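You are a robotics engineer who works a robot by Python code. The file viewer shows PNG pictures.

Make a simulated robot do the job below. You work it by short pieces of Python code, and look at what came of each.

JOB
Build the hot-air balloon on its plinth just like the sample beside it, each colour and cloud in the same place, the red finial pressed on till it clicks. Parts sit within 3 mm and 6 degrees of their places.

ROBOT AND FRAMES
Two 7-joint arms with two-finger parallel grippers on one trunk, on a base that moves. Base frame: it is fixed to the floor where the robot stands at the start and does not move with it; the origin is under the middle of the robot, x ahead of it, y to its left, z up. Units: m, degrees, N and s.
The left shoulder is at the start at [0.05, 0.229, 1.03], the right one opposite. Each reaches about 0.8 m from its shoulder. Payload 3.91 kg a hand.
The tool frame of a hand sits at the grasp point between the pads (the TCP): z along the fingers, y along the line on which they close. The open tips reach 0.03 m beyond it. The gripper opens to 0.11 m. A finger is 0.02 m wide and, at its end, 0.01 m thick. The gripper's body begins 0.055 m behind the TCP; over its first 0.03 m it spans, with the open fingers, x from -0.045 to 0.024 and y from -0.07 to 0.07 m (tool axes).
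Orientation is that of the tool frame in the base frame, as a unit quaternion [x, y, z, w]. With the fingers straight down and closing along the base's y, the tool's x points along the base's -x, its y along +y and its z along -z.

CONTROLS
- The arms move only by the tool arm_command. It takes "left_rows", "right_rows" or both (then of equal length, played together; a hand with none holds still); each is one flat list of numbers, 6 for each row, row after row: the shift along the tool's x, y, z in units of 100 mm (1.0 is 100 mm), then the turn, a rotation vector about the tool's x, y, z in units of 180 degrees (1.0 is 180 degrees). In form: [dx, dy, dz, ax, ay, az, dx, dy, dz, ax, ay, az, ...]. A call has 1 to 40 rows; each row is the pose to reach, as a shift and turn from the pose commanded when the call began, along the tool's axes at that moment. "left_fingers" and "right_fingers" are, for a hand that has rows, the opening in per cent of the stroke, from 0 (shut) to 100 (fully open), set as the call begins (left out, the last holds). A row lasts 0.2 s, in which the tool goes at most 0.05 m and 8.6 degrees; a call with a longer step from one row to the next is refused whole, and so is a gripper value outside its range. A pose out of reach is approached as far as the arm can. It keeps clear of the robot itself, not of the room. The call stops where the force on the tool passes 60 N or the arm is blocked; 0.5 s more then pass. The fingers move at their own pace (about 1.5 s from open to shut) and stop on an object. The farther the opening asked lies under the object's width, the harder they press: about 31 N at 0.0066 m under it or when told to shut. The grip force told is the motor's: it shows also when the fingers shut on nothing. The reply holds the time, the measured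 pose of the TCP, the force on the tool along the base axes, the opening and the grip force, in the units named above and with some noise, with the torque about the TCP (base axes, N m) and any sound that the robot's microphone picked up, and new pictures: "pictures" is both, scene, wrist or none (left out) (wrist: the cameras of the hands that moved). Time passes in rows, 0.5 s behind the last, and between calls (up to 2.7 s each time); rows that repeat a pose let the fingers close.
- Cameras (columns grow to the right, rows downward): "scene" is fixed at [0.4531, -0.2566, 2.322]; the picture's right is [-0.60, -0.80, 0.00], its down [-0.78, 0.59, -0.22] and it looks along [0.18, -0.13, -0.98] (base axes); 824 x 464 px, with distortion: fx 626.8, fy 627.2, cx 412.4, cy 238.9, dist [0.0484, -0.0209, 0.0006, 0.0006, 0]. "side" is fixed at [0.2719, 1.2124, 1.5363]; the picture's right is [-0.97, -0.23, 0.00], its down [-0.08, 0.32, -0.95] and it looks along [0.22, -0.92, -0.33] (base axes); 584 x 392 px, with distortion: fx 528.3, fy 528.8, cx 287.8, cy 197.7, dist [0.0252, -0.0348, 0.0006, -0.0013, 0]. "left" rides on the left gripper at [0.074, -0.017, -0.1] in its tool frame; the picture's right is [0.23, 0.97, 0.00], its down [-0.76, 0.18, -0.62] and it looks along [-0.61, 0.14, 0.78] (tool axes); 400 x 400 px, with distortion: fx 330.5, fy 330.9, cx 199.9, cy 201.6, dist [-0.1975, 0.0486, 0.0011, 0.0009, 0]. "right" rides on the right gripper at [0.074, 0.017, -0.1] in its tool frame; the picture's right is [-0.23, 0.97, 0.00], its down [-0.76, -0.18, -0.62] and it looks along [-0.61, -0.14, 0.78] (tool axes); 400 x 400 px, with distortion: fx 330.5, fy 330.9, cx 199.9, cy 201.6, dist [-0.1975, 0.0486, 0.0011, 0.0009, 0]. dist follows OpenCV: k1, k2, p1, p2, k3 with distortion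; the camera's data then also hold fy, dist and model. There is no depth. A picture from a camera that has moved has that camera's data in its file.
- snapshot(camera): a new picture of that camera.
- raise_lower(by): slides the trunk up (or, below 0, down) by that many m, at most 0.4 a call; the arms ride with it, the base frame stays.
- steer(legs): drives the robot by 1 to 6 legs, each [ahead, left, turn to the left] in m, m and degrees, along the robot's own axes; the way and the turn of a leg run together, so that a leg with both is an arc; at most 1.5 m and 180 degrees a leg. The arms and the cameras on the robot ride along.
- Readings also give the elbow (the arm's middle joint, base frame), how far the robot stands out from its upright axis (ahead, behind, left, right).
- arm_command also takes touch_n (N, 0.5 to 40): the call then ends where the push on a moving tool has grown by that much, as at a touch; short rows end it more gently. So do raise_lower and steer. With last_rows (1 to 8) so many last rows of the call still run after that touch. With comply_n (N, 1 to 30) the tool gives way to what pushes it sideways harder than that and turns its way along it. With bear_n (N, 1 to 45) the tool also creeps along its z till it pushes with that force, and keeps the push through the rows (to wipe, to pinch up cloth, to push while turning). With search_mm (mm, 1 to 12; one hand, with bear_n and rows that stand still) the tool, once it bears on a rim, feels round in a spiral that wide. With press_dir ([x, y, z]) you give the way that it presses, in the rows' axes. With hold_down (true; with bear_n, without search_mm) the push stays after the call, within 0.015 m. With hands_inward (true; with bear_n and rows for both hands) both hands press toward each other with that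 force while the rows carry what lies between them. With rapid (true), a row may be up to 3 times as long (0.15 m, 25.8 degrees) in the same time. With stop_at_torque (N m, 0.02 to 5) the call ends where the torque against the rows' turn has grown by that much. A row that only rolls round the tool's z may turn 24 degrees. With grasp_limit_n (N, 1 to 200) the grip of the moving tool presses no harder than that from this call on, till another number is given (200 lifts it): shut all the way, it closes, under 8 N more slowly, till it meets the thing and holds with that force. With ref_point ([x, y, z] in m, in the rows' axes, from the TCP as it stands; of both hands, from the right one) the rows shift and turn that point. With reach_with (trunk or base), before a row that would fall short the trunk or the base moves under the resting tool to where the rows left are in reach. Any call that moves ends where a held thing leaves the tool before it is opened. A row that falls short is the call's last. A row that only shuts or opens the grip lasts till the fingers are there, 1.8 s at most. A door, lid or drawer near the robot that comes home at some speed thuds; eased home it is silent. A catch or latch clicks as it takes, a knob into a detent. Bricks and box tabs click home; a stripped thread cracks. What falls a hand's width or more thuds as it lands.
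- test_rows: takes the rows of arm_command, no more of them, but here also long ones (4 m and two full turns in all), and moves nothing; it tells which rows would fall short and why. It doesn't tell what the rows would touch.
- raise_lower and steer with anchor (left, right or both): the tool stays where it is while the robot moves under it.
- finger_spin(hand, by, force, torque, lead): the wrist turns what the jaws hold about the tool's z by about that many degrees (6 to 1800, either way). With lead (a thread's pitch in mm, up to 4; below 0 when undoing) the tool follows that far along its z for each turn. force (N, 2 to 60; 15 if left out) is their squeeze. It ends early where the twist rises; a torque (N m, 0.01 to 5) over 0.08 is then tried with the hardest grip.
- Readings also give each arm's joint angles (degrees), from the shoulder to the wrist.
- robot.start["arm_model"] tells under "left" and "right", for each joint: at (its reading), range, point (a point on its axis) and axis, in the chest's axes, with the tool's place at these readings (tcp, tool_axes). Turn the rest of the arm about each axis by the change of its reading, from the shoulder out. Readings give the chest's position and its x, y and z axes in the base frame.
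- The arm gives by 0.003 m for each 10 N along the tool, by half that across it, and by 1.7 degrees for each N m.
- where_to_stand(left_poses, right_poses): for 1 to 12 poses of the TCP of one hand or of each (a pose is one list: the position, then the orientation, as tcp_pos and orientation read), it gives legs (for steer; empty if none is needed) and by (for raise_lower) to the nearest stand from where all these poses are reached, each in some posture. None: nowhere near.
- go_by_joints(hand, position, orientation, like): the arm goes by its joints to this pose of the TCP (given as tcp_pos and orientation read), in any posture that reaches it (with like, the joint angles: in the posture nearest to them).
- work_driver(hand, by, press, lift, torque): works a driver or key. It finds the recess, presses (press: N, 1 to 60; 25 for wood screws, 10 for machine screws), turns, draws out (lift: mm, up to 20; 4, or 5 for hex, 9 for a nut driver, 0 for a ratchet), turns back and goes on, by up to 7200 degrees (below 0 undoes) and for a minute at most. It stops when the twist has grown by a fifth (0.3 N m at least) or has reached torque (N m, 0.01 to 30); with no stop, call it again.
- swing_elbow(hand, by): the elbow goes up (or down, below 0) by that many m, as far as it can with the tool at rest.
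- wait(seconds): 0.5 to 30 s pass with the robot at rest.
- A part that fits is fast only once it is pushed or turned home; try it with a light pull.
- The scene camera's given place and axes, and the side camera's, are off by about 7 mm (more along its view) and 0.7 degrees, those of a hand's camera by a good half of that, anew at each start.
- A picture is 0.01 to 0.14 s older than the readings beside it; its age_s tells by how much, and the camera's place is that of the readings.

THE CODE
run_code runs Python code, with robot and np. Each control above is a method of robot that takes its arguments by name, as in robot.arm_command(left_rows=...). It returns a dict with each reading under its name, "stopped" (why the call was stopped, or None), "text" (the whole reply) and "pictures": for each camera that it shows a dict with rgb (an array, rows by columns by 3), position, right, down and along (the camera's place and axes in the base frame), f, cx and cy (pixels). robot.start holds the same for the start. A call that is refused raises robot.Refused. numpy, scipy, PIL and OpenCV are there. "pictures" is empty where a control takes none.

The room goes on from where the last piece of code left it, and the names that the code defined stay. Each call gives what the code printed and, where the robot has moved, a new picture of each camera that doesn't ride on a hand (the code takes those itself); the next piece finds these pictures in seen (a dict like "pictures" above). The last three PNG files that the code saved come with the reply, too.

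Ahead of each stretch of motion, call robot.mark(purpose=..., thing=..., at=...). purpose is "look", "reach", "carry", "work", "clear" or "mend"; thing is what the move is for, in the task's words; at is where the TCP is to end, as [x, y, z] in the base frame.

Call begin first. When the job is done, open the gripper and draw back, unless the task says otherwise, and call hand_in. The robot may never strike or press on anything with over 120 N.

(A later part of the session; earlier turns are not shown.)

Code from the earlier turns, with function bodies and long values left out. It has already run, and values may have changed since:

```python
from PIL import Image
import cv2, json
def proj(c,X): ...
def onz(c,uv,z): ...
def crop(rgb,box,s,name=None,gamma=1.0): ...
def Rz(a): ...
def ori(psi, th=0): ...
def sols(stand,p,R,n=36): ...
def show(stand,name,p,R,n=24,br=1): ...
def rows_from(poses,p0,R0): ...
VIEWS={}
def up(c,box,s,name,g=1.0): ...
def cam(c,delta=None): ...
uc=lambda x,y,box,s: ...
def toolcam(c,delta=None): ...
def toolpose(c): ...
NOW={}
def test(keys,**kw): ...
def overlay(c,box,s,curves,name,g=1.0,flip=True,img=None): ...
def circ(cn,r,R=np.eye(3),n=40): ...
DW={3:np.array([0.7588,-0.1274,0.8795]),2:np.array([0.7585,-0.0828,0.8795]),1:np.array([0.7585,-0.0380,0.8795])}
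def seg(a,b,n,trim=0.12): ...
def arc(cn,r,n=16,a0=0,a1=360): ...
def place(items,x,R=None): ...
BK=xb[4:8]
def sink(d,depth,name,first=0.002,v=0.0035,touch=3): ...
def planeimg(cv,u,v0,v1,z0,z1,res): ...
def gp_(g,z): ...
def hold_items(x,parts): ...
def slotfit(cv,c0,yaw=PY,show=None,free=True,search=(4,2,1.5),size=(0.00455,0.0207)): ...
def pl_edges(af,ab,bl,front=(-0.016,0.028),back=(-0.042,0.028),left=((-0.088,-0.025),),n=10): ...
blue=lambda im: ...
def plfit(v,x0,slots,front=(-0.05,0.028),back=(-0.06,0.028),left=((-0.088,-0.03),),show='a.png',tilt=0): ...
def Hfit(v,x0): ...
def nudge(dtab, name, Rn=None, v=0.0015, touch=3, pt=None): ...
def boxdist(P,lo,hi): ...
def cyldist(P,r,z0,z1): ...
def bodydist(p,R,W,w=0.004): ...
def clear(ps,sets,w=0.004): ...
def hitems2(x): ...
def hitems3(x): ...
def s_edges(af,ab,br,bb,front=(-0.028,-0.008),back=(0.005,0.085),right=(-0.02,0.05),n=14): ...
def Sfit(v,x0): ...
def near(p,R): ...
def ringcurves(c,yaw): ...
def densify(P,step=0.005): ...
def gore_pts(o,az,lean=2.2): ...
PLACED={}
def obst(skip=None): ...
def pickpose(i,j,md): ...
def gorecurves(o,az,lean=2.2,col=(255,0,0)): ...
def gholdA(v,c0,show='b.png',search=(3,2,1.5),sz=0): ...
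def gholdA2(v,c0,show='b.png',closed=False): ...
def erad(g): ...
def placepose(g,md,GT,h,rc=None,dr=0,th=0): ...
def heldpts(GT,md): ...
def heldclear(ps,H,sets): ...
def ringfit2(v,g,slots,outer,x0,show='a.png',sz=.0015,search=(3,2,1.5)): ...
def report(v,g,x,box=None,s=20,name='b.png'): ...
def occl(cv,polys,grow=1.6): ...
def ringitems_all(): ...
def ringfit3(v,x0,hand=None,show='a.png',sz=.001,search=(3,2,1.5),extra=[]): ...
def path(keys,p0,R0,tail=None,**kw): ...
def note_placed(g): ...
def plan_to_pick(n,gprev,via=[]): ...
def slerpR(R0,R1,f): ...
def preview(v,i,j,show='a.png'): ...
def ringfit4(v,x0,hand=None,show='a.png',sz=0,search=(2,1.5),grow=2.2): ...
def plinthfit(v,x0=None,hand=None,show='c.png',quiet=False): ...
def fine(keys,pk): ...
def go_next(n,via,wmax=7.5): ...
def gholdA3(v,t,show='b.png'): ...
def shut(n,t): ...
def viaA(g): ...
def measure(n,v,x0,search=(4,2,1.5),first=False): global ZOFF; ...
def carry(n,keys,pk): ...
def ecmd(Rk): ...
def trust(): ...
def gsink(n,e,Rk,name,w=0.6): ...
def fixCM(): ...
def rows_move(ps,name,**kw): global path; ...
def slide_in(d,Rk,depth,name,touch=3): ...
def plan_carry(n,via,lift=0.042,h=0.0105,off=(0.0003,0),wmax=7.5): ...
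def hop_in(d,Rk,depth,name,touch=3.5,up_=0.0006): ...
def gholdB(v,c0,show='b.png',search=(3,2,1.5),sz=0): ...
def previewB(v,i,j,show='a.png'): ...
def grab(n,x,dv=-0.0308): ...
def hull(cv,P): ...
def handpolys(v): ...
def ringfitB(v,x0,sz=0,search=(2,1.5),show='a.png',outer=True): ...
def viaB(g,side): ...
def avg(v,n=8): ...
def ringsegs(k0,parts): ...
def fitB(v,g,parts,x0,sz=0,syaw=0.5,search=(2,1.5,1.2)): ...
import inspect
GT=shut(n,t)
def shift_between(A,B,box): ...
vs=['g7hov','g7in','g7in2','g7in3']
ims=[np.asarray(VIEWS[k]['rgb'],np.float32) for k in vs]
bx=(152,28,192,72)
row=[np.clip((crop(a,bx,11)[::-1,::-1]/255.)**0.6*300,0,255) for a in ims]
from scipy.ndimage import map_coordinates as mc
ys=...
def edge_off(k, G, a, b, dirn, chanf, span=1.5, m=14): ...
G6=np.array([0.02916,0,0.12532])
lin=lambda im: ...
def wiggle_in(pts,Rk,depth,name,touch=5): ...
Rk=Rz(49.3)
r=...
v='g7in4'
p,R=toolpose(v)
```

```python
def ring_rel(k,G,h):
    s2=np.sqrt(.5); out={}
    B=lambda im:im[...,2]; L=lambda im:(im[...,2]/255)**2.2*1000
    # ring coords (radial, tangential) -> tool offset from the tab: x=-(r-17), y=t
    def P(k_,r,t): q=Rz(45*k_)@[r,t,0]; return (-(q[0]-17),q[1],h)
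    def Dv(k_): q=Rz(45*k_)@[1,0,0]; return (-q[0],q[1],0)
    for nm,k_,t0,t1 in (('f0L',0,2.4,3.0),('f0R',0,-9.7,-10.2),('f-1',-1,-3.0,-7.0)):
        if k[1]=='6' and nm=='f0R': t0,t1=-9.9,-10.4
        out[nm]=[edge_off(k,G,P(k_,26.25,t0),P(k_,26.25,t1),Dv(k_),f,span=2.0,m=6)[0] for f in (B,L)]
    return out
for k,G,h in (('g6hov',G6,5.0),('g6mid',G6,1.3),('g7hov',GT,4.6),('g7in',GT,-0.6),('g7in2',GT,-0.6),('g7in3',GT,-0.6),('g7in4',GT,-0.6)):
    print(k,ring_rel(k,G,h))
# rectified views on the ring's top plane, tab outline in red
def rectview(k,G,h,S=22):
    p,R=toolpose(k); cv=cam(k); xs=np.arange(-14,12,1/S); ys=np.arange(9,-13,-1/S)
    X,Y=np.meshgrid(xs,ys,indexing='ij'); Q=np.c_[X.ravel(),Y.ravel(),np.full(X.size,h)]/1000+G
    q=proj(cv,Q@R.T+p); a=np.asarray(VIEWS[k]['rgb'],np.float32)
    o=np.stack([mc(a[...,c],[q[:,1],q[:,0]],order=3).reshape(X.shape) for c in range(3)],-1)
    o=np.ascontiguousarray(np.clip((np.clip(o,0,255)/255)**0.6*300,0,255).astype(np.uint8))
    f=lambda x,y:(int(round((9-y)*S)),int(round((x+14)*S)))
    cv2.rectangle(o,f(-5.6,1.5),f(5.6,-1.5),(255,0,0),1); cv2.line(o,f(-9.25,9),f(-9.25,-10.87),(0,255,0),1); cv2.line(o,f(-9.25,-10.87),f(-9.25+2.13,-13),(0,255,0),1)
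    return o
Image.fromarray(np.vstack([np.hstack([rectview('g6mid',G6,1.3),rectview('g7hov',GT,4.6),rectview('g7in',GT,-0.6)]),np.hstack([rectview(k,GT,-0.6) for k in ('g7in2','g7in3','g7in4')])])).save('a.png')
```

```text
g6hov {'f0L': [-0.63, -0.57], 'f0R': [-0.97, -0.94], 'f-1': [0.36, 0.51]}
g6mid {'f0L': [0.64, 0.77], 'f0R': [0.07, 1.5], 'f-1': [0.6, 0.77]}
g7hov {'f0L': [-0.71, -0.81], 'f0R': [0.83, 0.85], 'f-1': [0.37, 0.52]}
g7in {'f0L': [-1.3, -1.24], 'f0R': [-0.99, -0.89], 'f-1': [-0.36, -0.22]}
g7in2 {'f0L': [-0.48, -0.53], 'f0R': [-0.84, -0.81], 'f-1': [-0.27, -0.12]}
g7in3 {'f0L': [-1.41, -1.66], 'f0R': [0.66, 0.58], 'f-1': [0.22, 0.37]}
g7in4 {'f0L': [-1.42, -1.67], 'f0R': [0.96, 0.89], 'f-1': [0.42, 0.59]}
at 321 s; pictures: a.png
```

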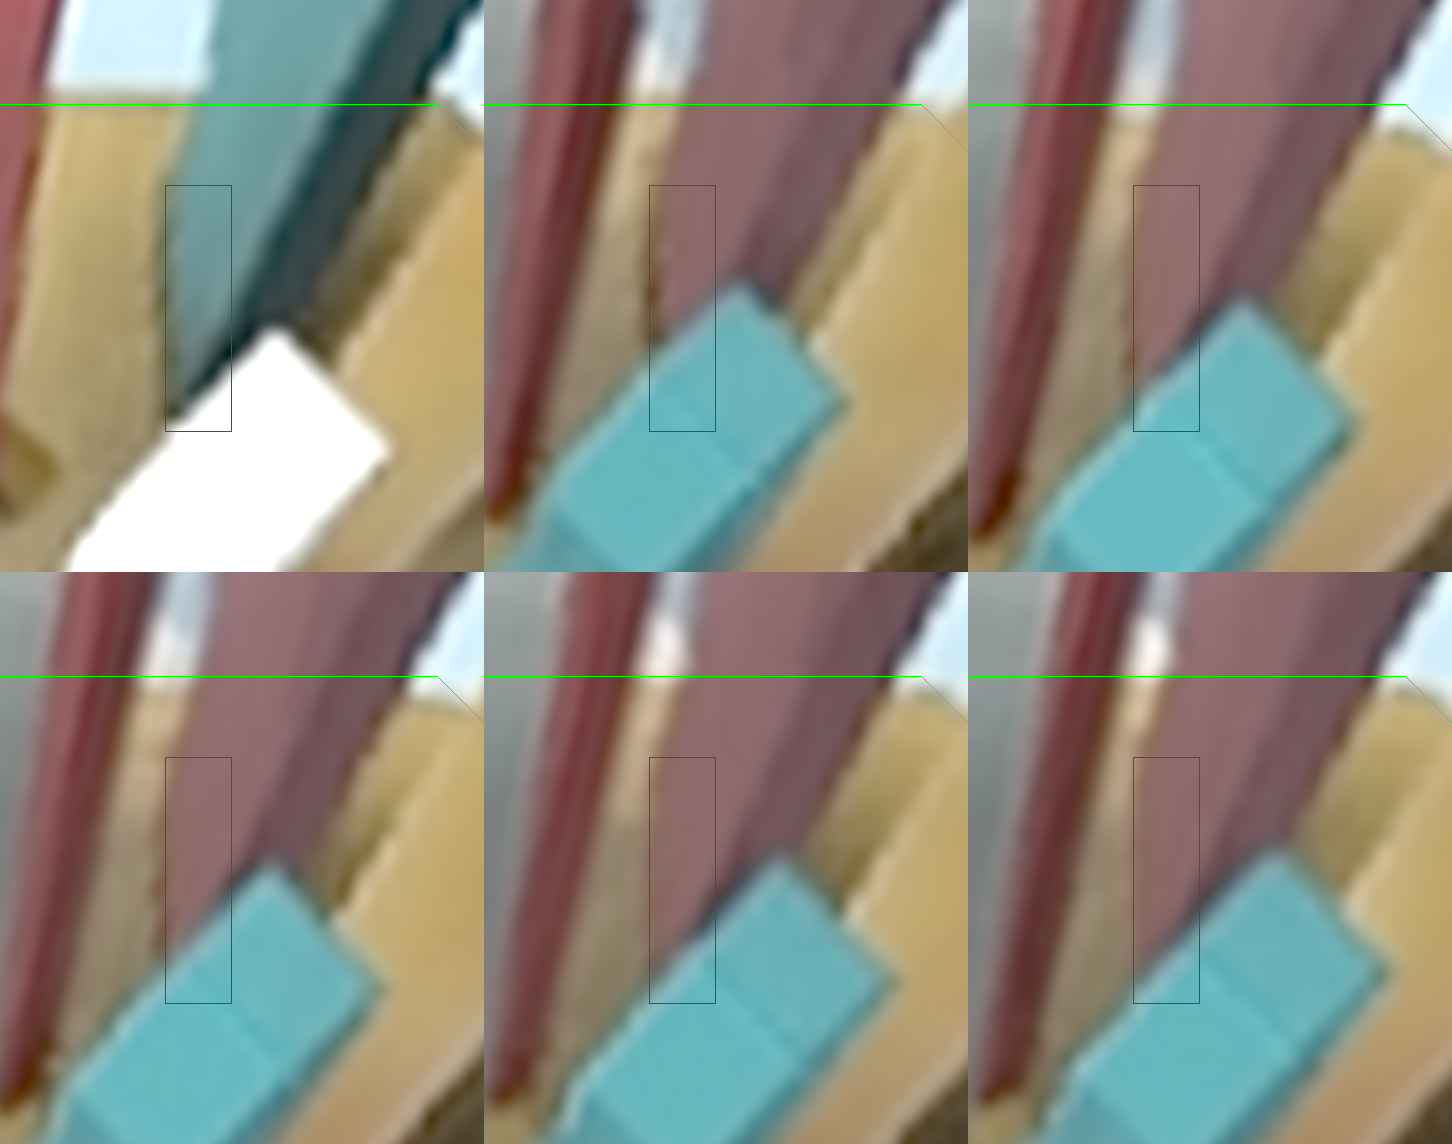

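```python
r=hop_in([-0.0003,-0.0007],Rk,0.0178,'g7in5',touch=3.5,up_=0.0009)
if r['stopped']: fixCM()
v='g7in5'; avg(v)
p,R=toolpose(v); print('tab height',((p+R@GT)[2]-0.932)*1000, ecmd(Rk)*1000)
up(cam(v),(60,0,330,300),3,'c.png')
if (p+R@GT)[2]>0.927:
    print(ring_rel(v,GT,-0.6)); Image.fromarray(np.hstack([rectview(k,GT,-0.6) for k in ('g7in2','g7in4','g7in5')])).save('a.png')
```

```text
13 rows t 323.3 now [ 0.8027 -0.5499  1.0572] [229.67  -0.02  -0.14] miss mm [-0.1 -1.  18.7] deg [-0.    0.06 -0.  ]
   F [-0.3  0.6  0.4] M [-0.05  0.04  0.  ] w 0.002 gf 31.0 q [54.1, 127.1, -81.9, 84.2, 113.9, -71.8, -52.4] elb [ 0.52 -0.52  1.33] ch 1.2299
    ["stopped in row 7 (right hand): the force on the tool changed by as much as was asked; the commanded pose now lies on the row's line, as far along as the tool got"]
tab height 0.4335780611705031 [-0.1179 -0.3306 -0.4171]
{'f0L': [1.42, 1.22], 'f0R': [0.99, -0.14], 'f-1': [0.16, 0.31]}
at 323 s; pictures: scene, side, c.png, a.png
```

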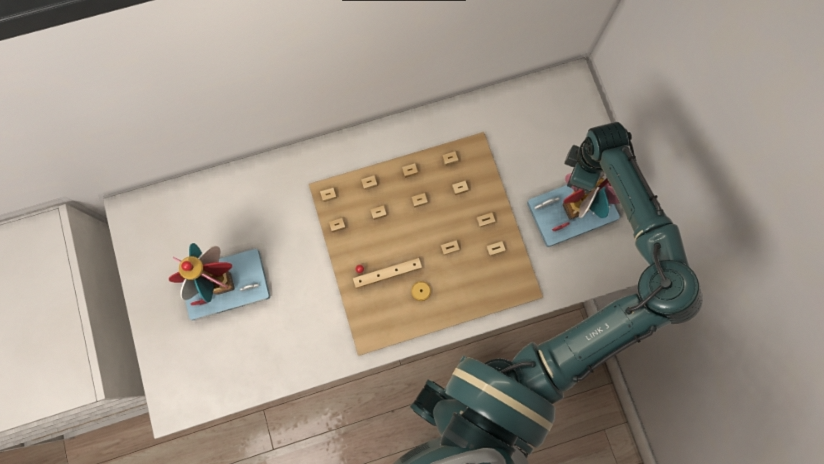

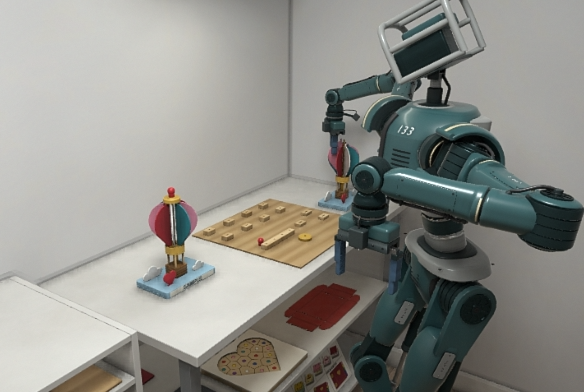

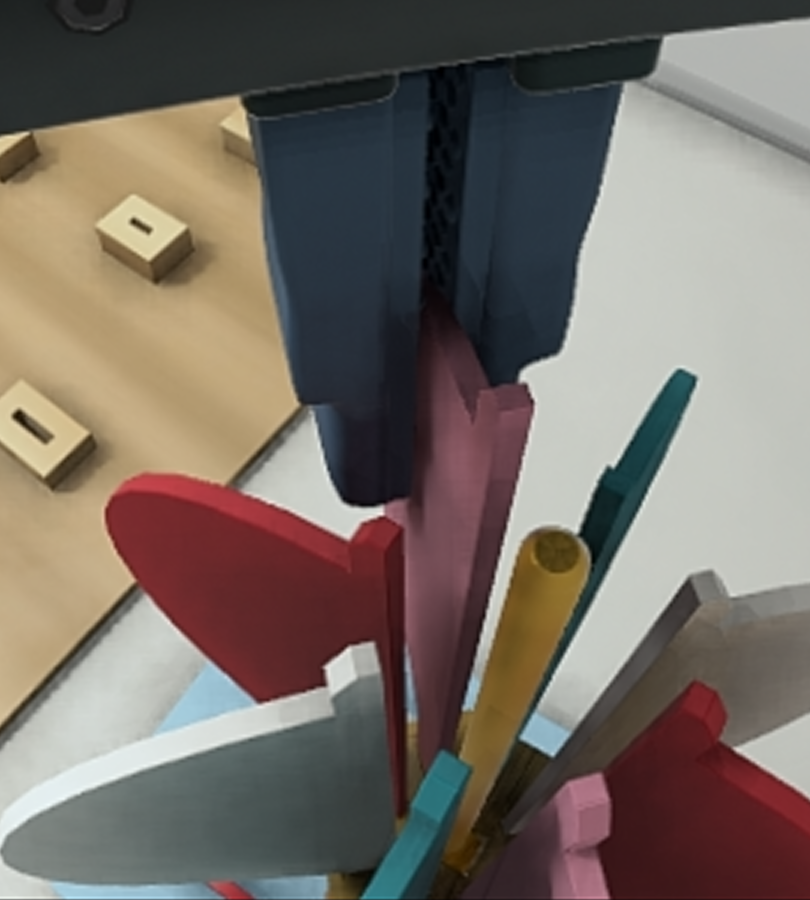

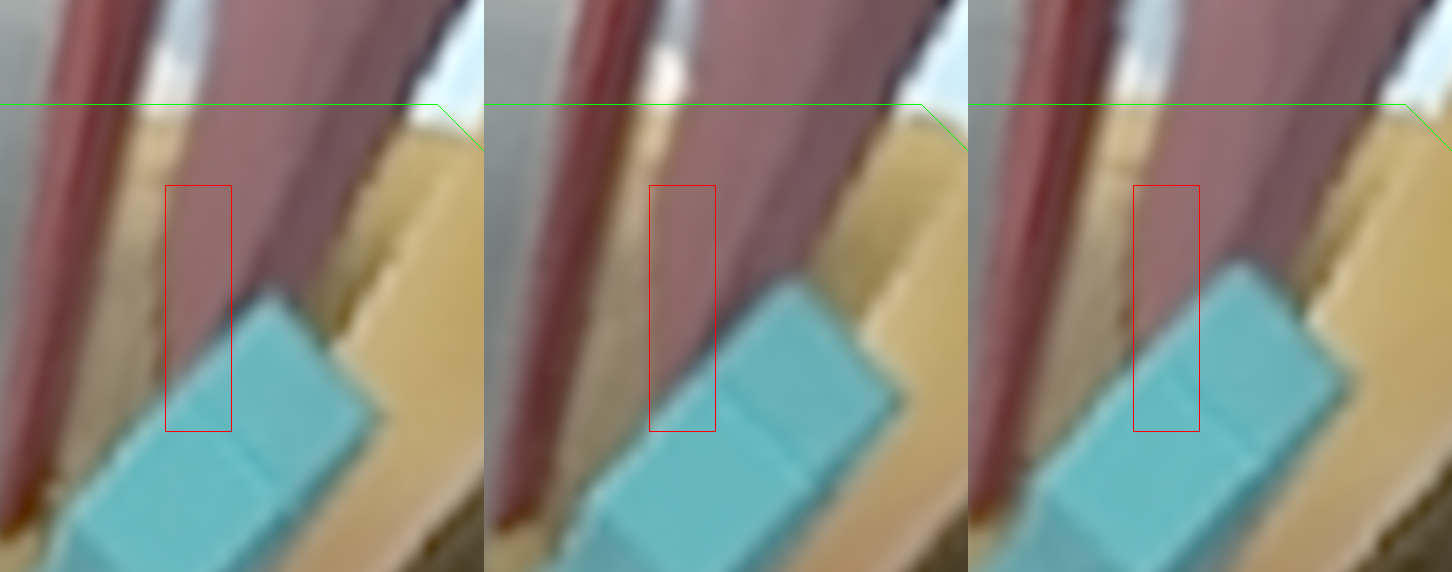

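```python
p,R=NOW['p'],NOW['R']
seq=[(0.2,0),(0.5,0),(0.8,0.05),(1.1,0.05),(1.4,0.1),(1.7,0.1),(2.0,0.1),(2.2,0.15),(1.7,0.2),(1.1,0.2),(0.6,0.15)]+[(0.55,0.1)]*5
ps=[(p+Rk@np.array([a,b,0])/1000,R) for a,b in seq]
r=rows_move(ps,'g7in6',bear_n=2); fixCM()
v='g7in6'; avg(v)
p,R=toolpose(v); print('tab height',((p+R@GT)[2]-0.932)*1000, ecmd(Rk)*1000)
up(cam(v),(60,0,330,300),3,'c.png')
if (p+R@GT)[2]>0.927:
    print(ring_rel(v,GT,-0.6)); Image.fromarray(np.hstack([rectview(k,GT,-0.6) for k in ('g7in2','g7in5',v)])).save('a.png')
```

```text
16 rows t 326.8 now [ 0.804  -0.5481  1.0515] [229.7    0.03  -0.07] miss mm [ 1.   1.4 -5.7] deg [0.01 0.08 0.03]
   F [-0.1  0.6  0. ] M [ 0.04  0.   -0.01] w 0.002 gf 31.5 q [54.4, 126.7, -82.8, 84.1, 113.8, -71.0, -52.3] elb [ 0.52 -0.52  1.33] ch 1.23
tab height -5.225548187695495 [ 0.4302 -0.2168 -6.0965]
at 327 s; pictures: scene, side, c.png
```

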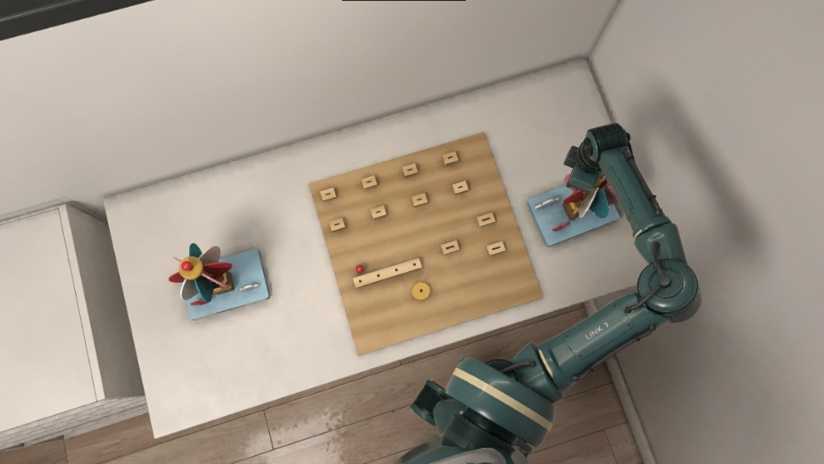

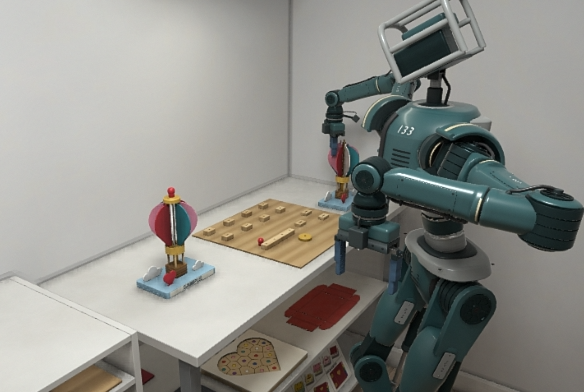

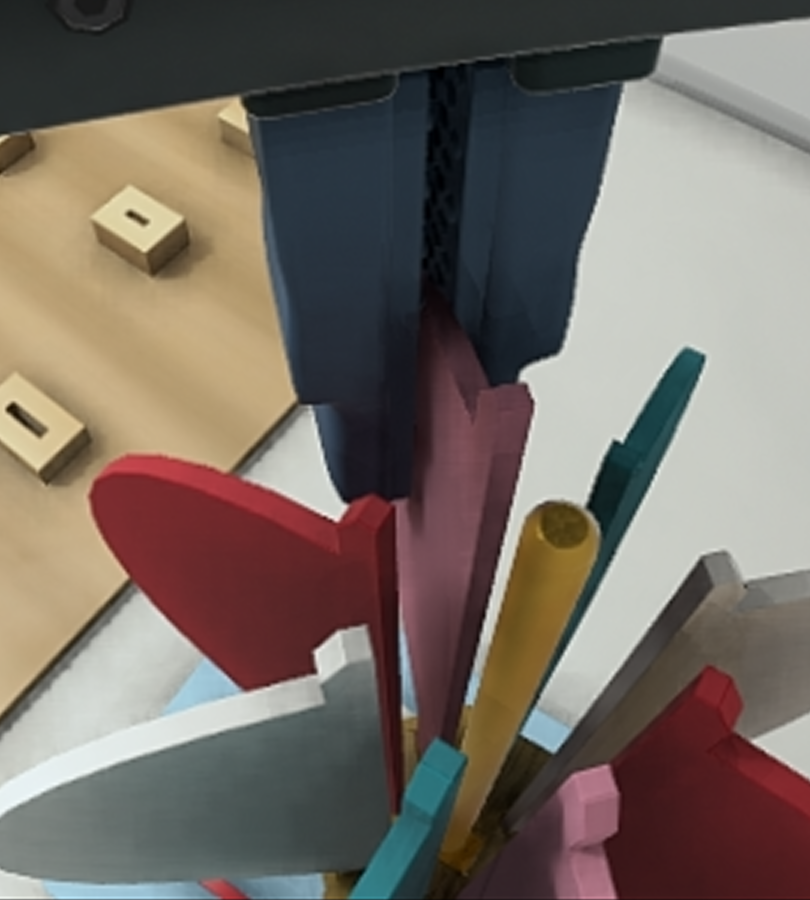

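```python
r=sink([0,0],0.0135,'g7seat',first=0.002,v=0.003,touch=3.5)
if r['stopped']: fixCM()
v='g7seat'; avg(v)
p,R=toolpose(v); print('tab height',((p+R@GT)[2]-0.932)*1000, ecmd(Rk)*1000)
up(cam(v),(0,0,400,300),3,'c.png')
```

```text
6 rows t 328.4 now [ 0.8018 -0.5494  1.0395] [229.73   0.01  -0.25] miss mm [-2.2 -1.3  1.5] deg [-0.1  -0.15  0.03]
   F [ 0.2 -0.5  1.5] M [-0.03  0.06 -0.01] w 0.002 gf 31.0 q [54.9, 125.9, -84.7, 84.1, 113.5, -69.3, -52.2] elb [ 0.52 -0.52  1.33] ch 1.23
tab height -17.251366405189096 [  0.4366  -0.2013 -19.5965]
at 328 s; pictures: scene, side, c.png
```

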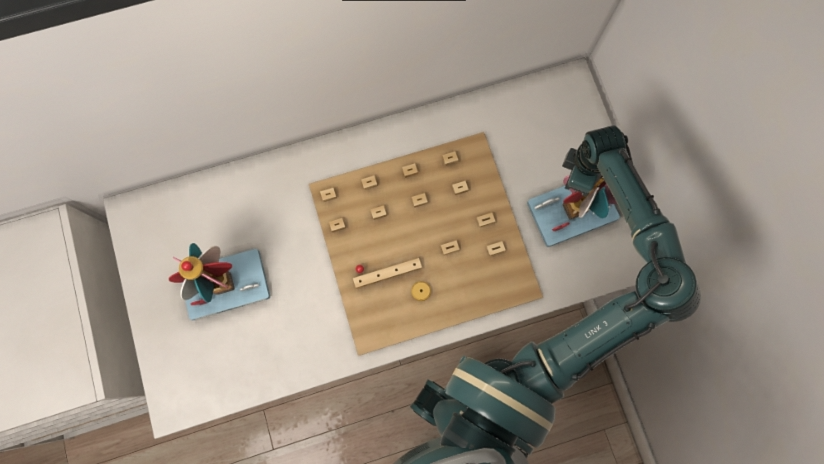

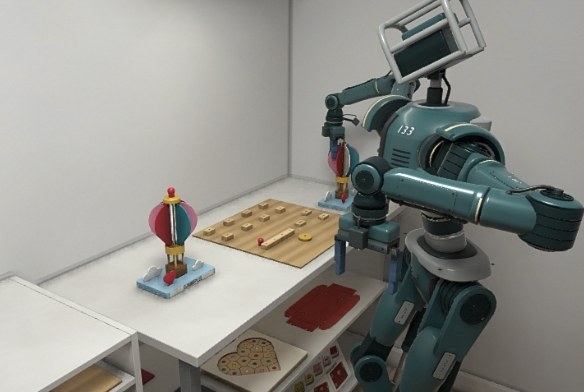

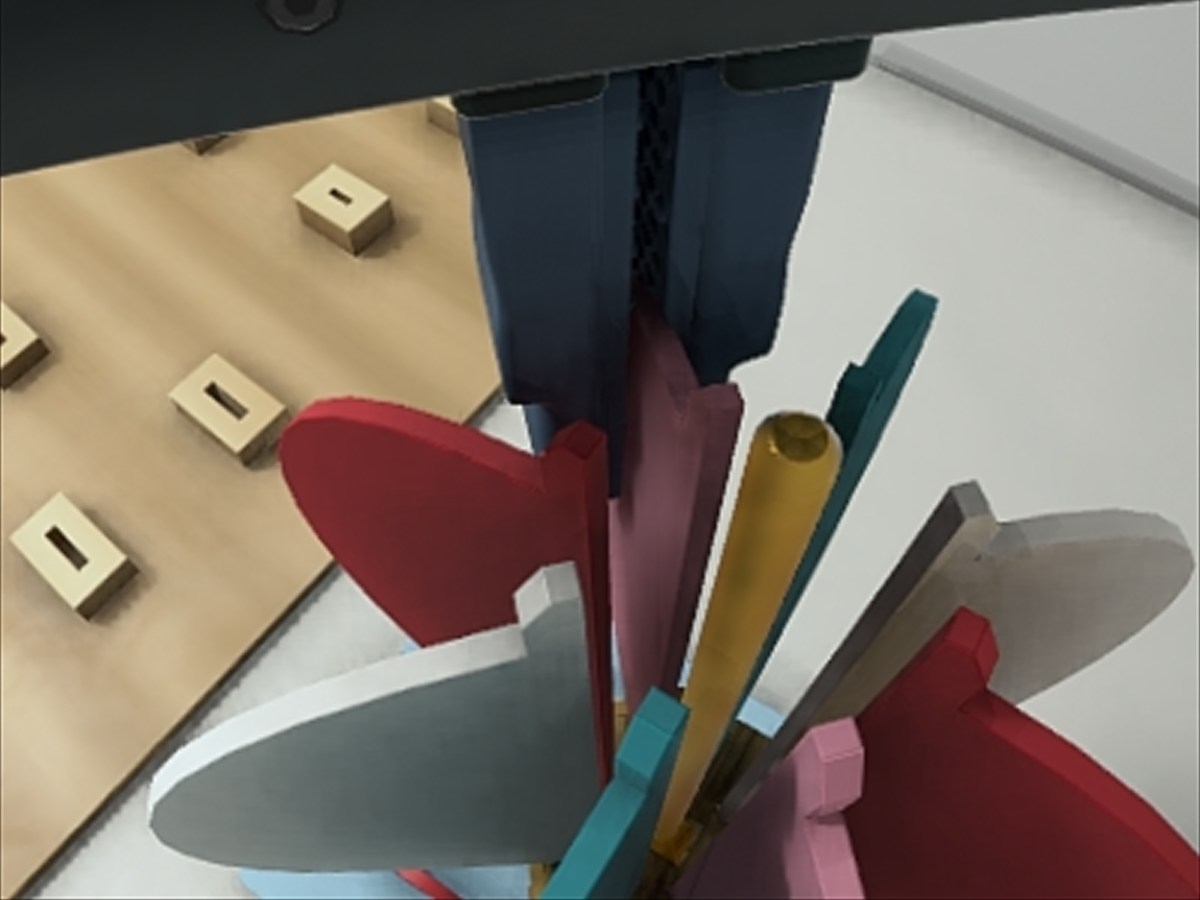

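```python
note_placed(49)
cv=cam('g7seat'); bx=(0,0,400,300)
pins={'teal4':(862,372),'pink49':(716,394),'red94':(581,438),'white139':(560,585),'teal184':(665,710),'pink229':(836,738),'red274':(969,630),'white319':(968,498)}
tip=uc(800,436,bx,3)
for z in (1.0815,):
    print('mast tip',onz(cv,tip,z))
for z in (1.064,1.066):
    P=np.array([onz(cv,uc(*q,bx,3),z) for q in pins.values()]); c=P.mean(0); print(z,'centre',c)
    for k,q in zip(pins,P): d=q-c; print('  ',k,'r %.1f az %.1f'%(np.hypot(*d[:2])*1000,np.degrees(np.arctan2(d[1],d[0]))%360))
for nm,X in (('cap',[0.696,-0.168,0.836]),('finial',[0.79,-0.043,0.85])):
    out=[]
    for k in VIEWS:
        try:
            c_=cam(k); d=np.array(X)-c_['position']; 
            if d@c_['along']<0.6*np.linalg.norm(d): continue
            q=proj(c_,np.array([X]))[0]
            if (q>10).all() and (q<390).all(): out.append((k,np.round(q).astype(int).tolist(),round(np.linalg.norm(d),3),round(np.degrees(np.arcsin(-d[2]/np.linalg.norm(d))))))
        except Exception as ex: pass
    print(nm,out)
```

```text
mast tip [ 0.7732 -0.5821  1.0815]
1.064 centre [ 0.7749 -0.5822  1.064 ]
   teal4 r 18.2 az 4.7
   pink49 r 13.7 az 51.0
   red94 r 17.4 az 95.2
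   white139 r 16.8 az 139.4
   teal184 r 15.9 az 182.8
   pink229 r 15.9 az 227.7
   red274 r 16.4 az 276.9
   white319 r 16.8 az 316.7
1.066 centre [ 0.7739 -0.5824  1.066 ]
   teal4 r 17.6 az 4.7
   pink49 r 13.3 az 51.0
   red94 r 16.9 az 95.2
   white139 r 16.3 az 139.4
   teal184 r 15.5 az 182.8
   pink229 r 15.5 az 227.7
   red274 r 16.0 az 276.9
   white319 r 16.3 az 316.7
cap [('start', [210, 242], np.float64(0.481), 44), ('raised', [209, 181], np.float64(0.595), 55), ('standA', [285, 130], np.float64(0.559), 60), ('d3at', [59, 12], np.float64(0.153), 63), ('h2g', [58, 12], np.float64(0.155), 63), ('rpre', [48, 165], np.float64(0.267), 18), ('rat', [19, 178], np.float64(0.236), 14), ('rgrip', [17, 205], np.float64(0.227), 12), ('rtip', [17, 205], np.float64(0.227), 12), ('rpre2', [201, 148], np.float64(0.271), 26), ('rat2', [204, 192], np.float64(0.223), 19), ('rgrip2', [204, 192], np.float64(0.223), 19), ('cHpre', [364, 292], np.float64(0.229), 59), ('cHat', [379, 321], np.float64(0.197), 53), ('cHgrip', [380, 321], np.float64(0.197), 53), ('cSpre', [293, 309], np.float64(0.323), 29), ('cSat', [302, 331], np.float64(0.311), 25), ('cSgrip', [298, 334], np.float64(0.311), 26), ('g0hov', [105, 306], np.float64(0.617), 31), ('g0mid', [105, 308], np.float64(0.614), 31), ('g0mid2', [104, 309], np.float64(0.615), 31), ('g0down', [102, 318], np.float64(0.608), 29), ('g0open', [102, 318], np.float64(0.608), 29), ('g1hov', [286, 313], np.float64(0.624), 31), ('g1mid', [286, 315], np.float64(0.622), 31), ('g1mid2', [285, 316], np.float64(0.62), 31), ('g1down', [289, 325], np.float64(0.61), 29), ('g1open', [289, 325], np.float64(0.61), 29), ('g6pre', [47, 221], np.float64(0.404), 43), ('g6at', [15, 257], np.float64(0.363), 36), ('g6grip', [15, 257], np.float64(0.363), 36)]
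finial [('start', [278, 292], np.float64(0.569), 34), ('raised', [266, 230], np.float64(0.664), 45), ('standA', [338, 188], np.float64(0.638), 48), ('in1', [342, 65], np.float64(0.338), 51), ('d3at', [362, 138], np.float64(0.19), 40), ('h2g', [358, 138], np.float64(0.192), 40), ('d2at', [274, 145], np.float64(0.179), 44), ('h3g', [275, 145], np.float64(0.181), 44), ('d1at', [199, 163], np.float64(0.18), 43), ('h4g', [192, 163], np.float64(0.18), 43), ('rpre', [215, 180], np.float64(0.327), 12), ('rat', [213, 193], np.float64(0.291), 9), ('rgrip', [217, 212], np.float64(0.283), 7), ('rtip', [217, 212], np.float64(0.283), 7), ('cSpre', [219, 380], np.float64(0.437), 19), ('g0hov', [34, 322], np.float64(0.703), 26), ('g0mid', [33, 324], np.float64(0.7), 26), ('g0mid2', [33, 324], np.float64(0.701), 26), ('g0down', [30, 333], np.float64(0.696), 24), ('g0open', [30, 333], np.float64(0.696), 24), ('g1pre', [341, 227], np.float64(0.398), 40), ('g1at', [359, 274], np.float64(0.364), 32), ('g1grip', [359, 274], np.float64(0.364), 32), ('g1hov', [240, 356], np.float64(0.725), 25), ('g1mid', [240, 358], np.float64(0.723), 25), ('g1mid2', [239, 359], np.float64(0.721), 25), ('g1down', [241, 367], np.float64(0.712), 23), ('g1open', [241, 367], np.float64(0.712), 23), ('g3pre', [334, 282], np.float64(0.482), 32), ('g3at', [351, 321], np.float64(0.454), 25), ('g3grip', [351, 323], np.float64(0.455), 25), ('g4pre', [343, 156], np.float64(0.335), 50), ('g4at', [373, 194], np.float64(0.285), 42), ('g4grip', [373, 194], np.float64(0.285), 42), ('g6pre', [67, 102], np.float64(0.302), 61), ('g6at', [22, 127], np.float64(0.249), 53), ('g6grip', [22, 127], np.float64(0.248), 53)]
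at 328 s; pictures: none, as the robot has not moved
```

```python
def tile(names,X,half,size=400):
    out=[]
    for k in names:
        c_=cam(k); q=proj(c_,np.array([X]))[0]; d=np.linalg.norm(np.array(X)-c_['position']); hw=half*330/d
        s=size/(2*hw); a=np.asarray(VIEWS[k]['rgb'],np.float32)
        M=np.array([[-s,0,size/2+s*q[0]],[0,-s,size/2+s*q[1]]])
        o=np.clip(cv2.warpAffine(a,M,(size,size),flags=cv2.INTER_CUBIC),0,255).astype(np.uint8); cv2.putText(o,k,(5,18),0,0.6,(255,255,255),1); out.append(o)
    return np.hstack(out)
CAP0=[0.696,-0.168,0.833]; FIN0=[0.79,-0.043,0.843]
Image.fromarray(np.vstack([tile(['d3at','rpre2','rat2','rat'],CAP0,0.036),tile(['cHpre','cHat','cSat','g6at'],CAP0,0.036)])).save('a.png')
Image.fromarray(np.vstack([tile(['d3at','d2at','d1at','h4g'],FIN0,0.028),tile(['rat','rgrip','g4at','g6at'],FIN0,0.028)])).save('b.png')
```

```text
at 328 s; pictures: a.png, b.png
```

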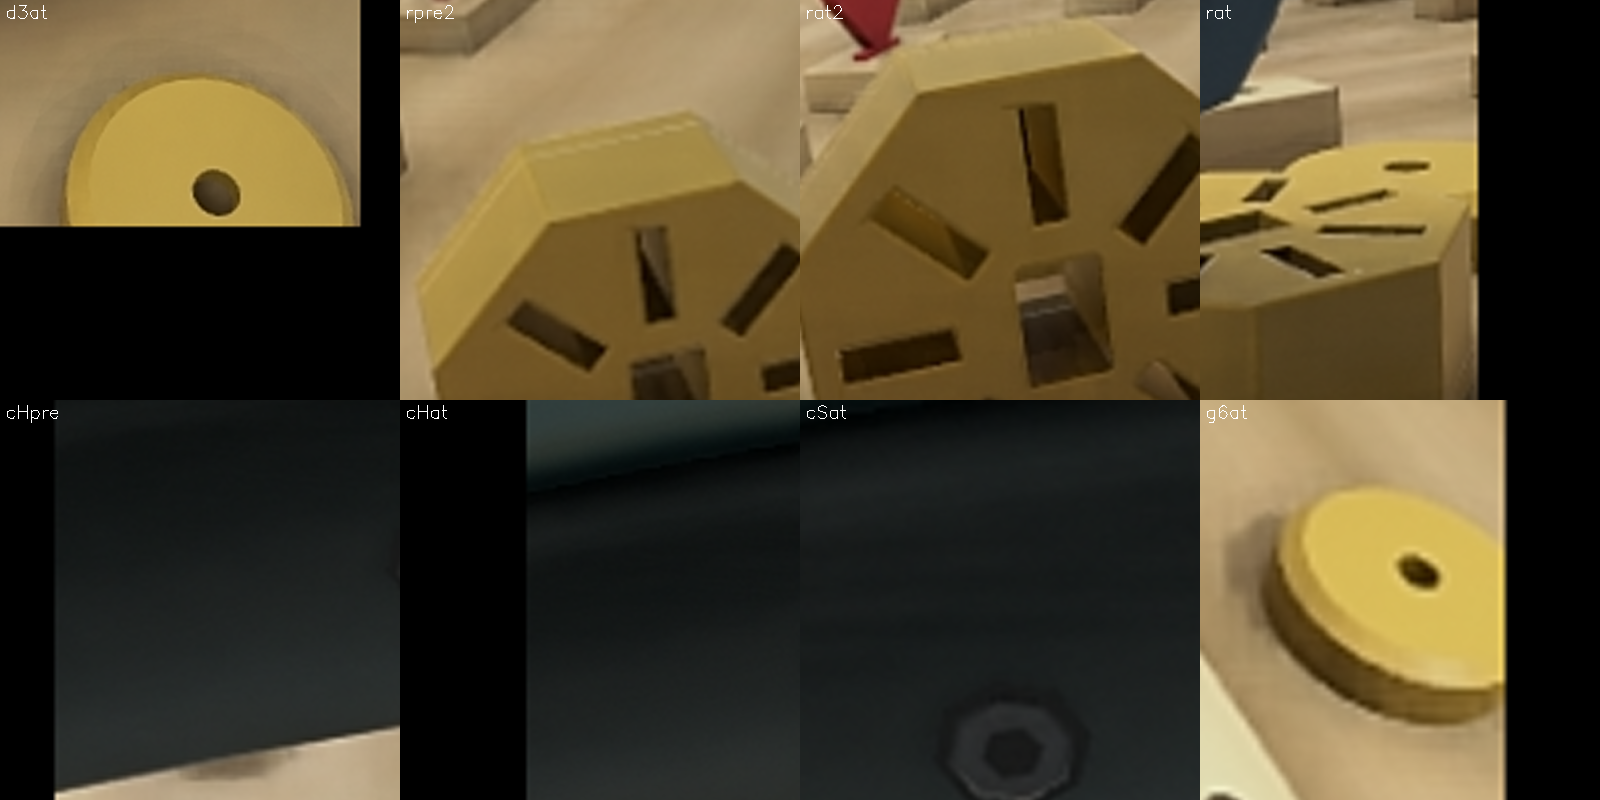

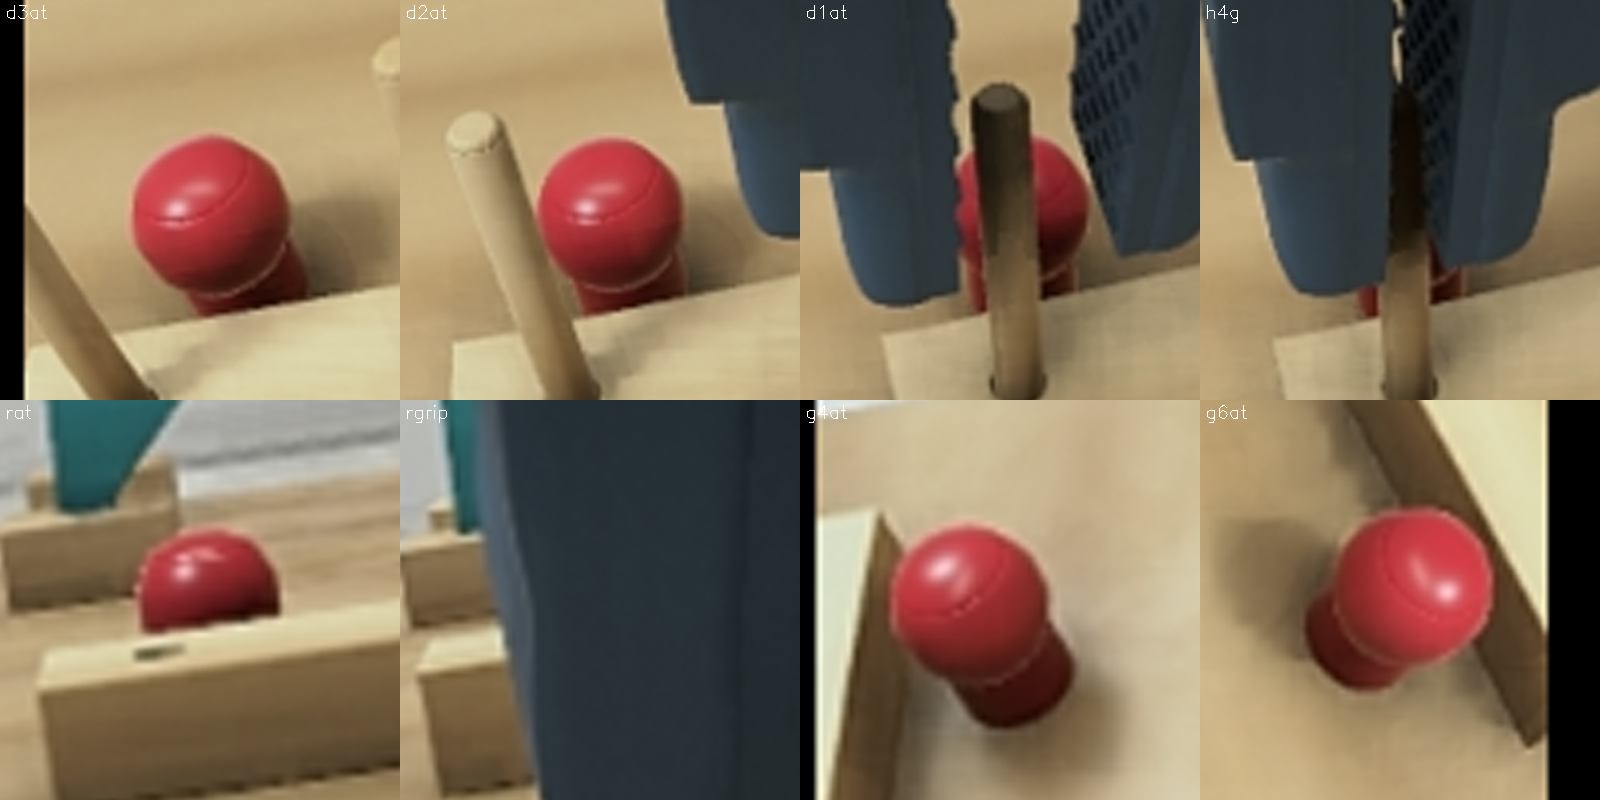

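```python
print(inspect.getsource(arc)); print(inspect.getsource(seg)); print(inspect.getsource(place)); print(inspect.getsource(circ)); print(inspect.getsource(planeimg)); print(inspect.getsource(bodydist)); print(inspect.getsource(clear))
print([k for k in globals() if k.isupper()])
def capcurves(c,r=0.023,rt=0.0205,zt=0.0105,zc=0.008,rh=0.0034):
    c=np.array(c); C=lambda r_,z:np.array([[c[0]+r_*np.cos(a),c[1]+r_*np.sin(a),c[2]+z] for a in np.linspace(0,2*np.pi,60)])
    return [(C(r,0),(255,0,0),True),(C(r,zc),(0,0,255),True),(C(rt,zt),(0,255,0),True),(C(rh,zt),(0,255,0),True)]
o=[]
for k in ('d3at','g6at','g6pre'):
    c_=cam(k); q=proj(c_,np.array([CAP0]))[0]; hw=int(0.036*330/np.linalg.norm(CAP0-c_['position'])); bx=(int(q[0])-hw,int(q[1])-hw,int(q[0])+hw,int(q[1])+hw)
    o.append(cv2.resize(overlay(c_,bx,max(3,300//hw),capcurves([0.696,-0.168,0.8266]),None),(560,560)))
Image.fromarray(np.hstack(o)).save('a.png')
```

```text
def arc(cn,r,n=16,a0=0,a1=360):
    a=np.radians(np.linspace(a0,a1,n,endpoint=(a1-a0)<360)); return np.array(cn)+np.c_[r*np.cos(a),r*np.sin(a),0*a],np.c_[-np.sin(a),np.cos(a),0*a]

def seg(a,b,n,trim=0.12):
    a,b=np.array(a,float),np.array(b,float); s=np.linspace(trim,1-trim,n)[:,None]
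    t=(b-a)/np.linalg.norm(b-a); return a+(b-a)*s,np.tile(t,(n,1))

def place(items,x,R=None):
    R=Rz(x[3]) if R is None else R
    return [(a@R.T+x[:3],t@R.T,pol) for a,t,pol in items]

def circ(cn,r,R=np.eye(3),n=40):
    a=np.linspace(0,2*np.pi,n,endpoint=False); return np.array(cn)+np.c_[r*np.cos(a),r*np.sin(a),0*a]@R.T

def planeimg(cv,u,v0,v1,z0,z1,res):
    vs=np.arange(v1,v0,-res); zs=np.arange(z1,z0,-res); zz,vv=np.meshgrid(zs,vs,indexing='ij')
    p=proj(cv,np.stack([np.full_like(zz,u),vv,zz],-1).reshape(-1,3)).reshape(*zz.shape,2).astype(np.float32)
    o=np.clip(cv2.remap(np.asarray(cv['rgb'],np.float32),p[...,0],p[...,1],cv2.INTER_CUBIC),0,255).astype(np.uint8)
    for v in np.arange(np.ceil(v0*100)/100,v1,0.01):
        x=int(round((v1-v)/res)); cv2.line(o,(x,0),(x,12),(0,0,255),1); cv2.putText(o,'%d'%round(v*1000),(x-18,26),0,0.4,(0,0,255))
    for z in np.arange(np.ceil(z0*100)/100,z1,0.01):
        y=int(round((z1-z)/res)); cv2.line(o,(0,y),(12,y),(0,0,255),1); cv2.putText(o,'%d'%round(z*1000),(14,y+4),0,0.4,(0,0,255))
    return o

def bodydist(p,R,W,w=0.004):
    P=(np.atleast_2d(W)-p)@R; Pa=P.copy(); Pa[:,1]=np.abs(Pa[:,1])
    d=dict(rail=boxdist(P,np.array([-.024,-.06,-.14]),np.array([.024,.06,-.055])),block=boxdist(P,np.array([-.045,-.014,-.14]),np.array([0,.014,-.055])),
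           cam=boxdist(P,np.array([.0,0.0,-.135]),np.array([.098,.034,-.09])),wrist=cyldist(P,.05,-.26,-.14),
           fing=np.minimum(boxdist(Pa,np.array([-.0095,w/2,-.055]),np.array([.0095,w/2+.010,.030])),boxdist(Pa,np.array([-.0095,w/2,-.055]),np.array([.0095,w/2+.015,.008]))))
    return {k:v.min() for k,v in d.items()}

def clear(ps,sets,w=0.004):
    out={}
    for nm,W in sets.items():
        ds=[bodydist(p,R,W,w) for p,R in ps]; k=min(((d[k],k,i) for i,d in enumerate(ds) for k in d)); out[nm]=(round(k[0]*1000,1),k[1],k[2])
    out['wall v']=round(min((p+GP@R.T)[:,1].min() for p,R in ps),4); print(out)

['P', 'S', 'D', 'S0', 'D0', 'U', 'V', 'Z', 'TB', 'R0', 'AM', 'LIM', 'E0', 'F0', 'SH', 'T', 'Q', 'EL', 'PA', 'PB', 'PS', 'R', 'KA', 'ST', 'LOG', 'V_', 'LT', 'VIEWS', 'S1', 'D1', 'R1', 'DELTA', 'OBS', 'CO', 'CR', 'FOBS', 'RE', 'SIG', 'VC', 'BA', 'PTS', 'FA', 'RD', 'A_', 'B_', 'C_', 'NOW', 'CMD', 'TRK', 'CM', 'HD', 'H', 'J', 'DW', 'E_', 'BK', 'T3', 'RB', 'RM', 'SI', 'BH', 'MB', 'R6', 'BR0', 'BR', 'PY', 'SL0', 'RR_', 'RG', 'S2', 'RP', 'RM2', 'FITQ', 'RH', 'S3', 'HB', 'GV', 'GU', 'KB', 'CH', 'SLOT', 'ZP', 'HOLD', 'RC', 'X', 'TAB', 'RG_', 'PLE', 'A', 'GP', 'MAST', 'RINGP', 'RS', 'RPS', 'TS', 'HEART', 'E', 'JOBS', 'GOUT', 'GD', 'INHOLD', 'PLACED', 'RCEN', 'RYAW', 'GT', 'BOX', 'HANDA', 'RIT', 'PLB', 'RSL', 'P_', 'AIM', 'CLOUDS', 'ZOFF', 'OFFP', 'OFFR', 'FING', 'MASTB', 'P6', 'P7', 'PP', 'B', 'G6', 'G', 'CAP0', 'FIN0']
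at 328 s; pictures: a.png
```

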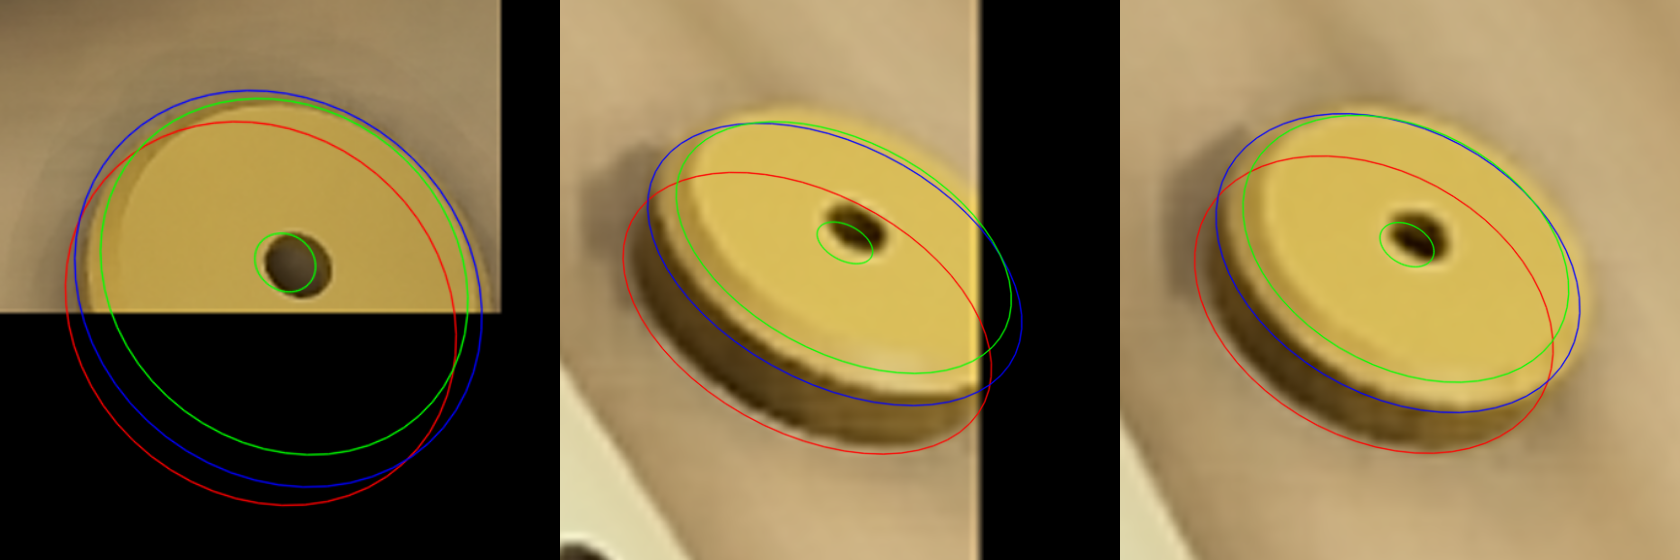

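```python
def planview(k,z,u0,u1,v0,v1,res=0.0003):
    cv=cam(k) if isinstance(k,str) else k; us=np.arange(u1,u0,-res); vs_=np.arange(v1,v0,-res); uu,vv=np.meshgrid(us,vs_,indexing='ij')
    X=np.stack([uu,vv,np.full_like(uu,z)],-1).reshape(-1,3); q=proj(cv,X); d=X-cv['position']; q[(d@cv['along'])<0.65*np.linalg.norm(d,axis=1)]=-10
    q=q.reshape(*uu.shape,2).astype(np.float32)
    o=np.clip(cv2.remap(np.asarray(cv['rgb'],np.float32),q[...,0],q[...,1],cv2.INTER_CUBIC),0,255).astype(np.uint8)
    for v_ in np.arange(np.ceil(v0*50)/50,v1,0.02):
        x=int(round((v1-v_)/res)); cv2.line(o,(x,0),(x,12),(0,0,255),1); cv2.putText(o,'%d'%round(v_*1000),(x-18,26),0,0.4,(0,0,255))
    for u_ in np.arange(np.ceil(u0*50)/50,u1,0.02):
        y=int(round((u1-u_)/res)); cv2.line(o,(0,y),(12,y),(0,0,255),1); cv2.putText(o,'%d'%round(u_*1000),(14,y+4),0,0.4,(0,0,255))
    return o
Image.fromarray(planview('g6pre',0.8425,0.64,0.84,-0.30,0.0,0.00025)).save('a.png')
print(BK if np.size(BK)<20 else 0, DW if np.size(DW)<20 else 0)
```

```text
[0.014  0.0033 0.0089 0.0129] {3: array([ 0.7588, -0.1274,  0.8795]), 2: array([ 0.7595, -0.0821,  0.8805]), 1: array([ 0.7585, -0.0375,  0.88  ])}
at 328 s; pictures: a.png
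```

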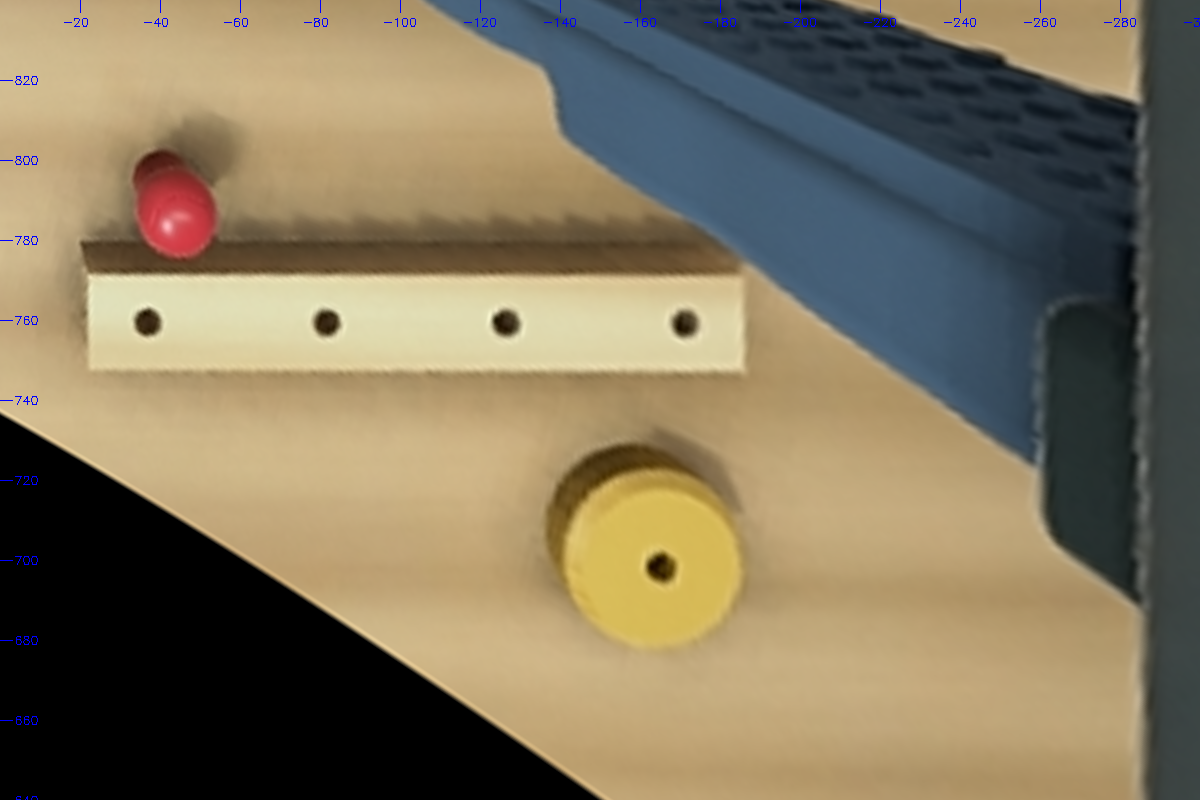

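```python
CAPC=np.array([0.6955,-0.1695,0.8266]); RCAP=ori(184.5,0)
trust()
def capkeys():
    p0,R0=NOW['p'],NOW['R']; top=np.r_[(p0+erad(49)*0.006)[:2],1.118]; pre=np.r_[CAPC[:2],0.915]
    return [(top,R0),(np.array([0.785,-0.45,1.125]),ori(220,0)),(np.array([0.708,-0.215,0.985]),RCAP),(pre+[0,0,0.02],RCAP),(pre,RCAP)]
keys=capkeys(); pk=dict(vmax=0.04,blend=0.02,ramp=3,wmax=7.5)
F=fine(keys,pk); ob=obst(); ob['placed']=np.vstack([PLACED[k] for k in PLACED if k!=49]); clear(F,ob,0.017); clear(F[14:],obst(),0.017); test(keys,**pk)
pg=np.r_[CAPC[:2],0.8581]
print(robot.test_rows(right_rows=rows_from([(keys[-1][0],RCAP),(pg,RCAP)],NOW['p'],NOW['R']))['text'])
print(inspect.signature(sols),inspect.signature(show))
```

```text
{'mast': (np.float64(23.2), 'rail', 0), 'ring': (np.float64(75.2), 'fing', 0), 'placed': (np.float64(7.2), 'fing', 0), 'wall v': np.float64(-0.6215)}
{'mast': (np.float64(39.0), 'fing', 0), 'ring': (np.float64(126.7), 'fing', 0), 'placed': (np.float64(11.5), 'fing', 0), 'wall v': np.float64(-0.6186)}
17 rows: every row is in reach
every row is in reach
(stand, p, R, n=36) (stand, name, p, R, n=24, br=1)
at 328 s; pictures: scene, side
```

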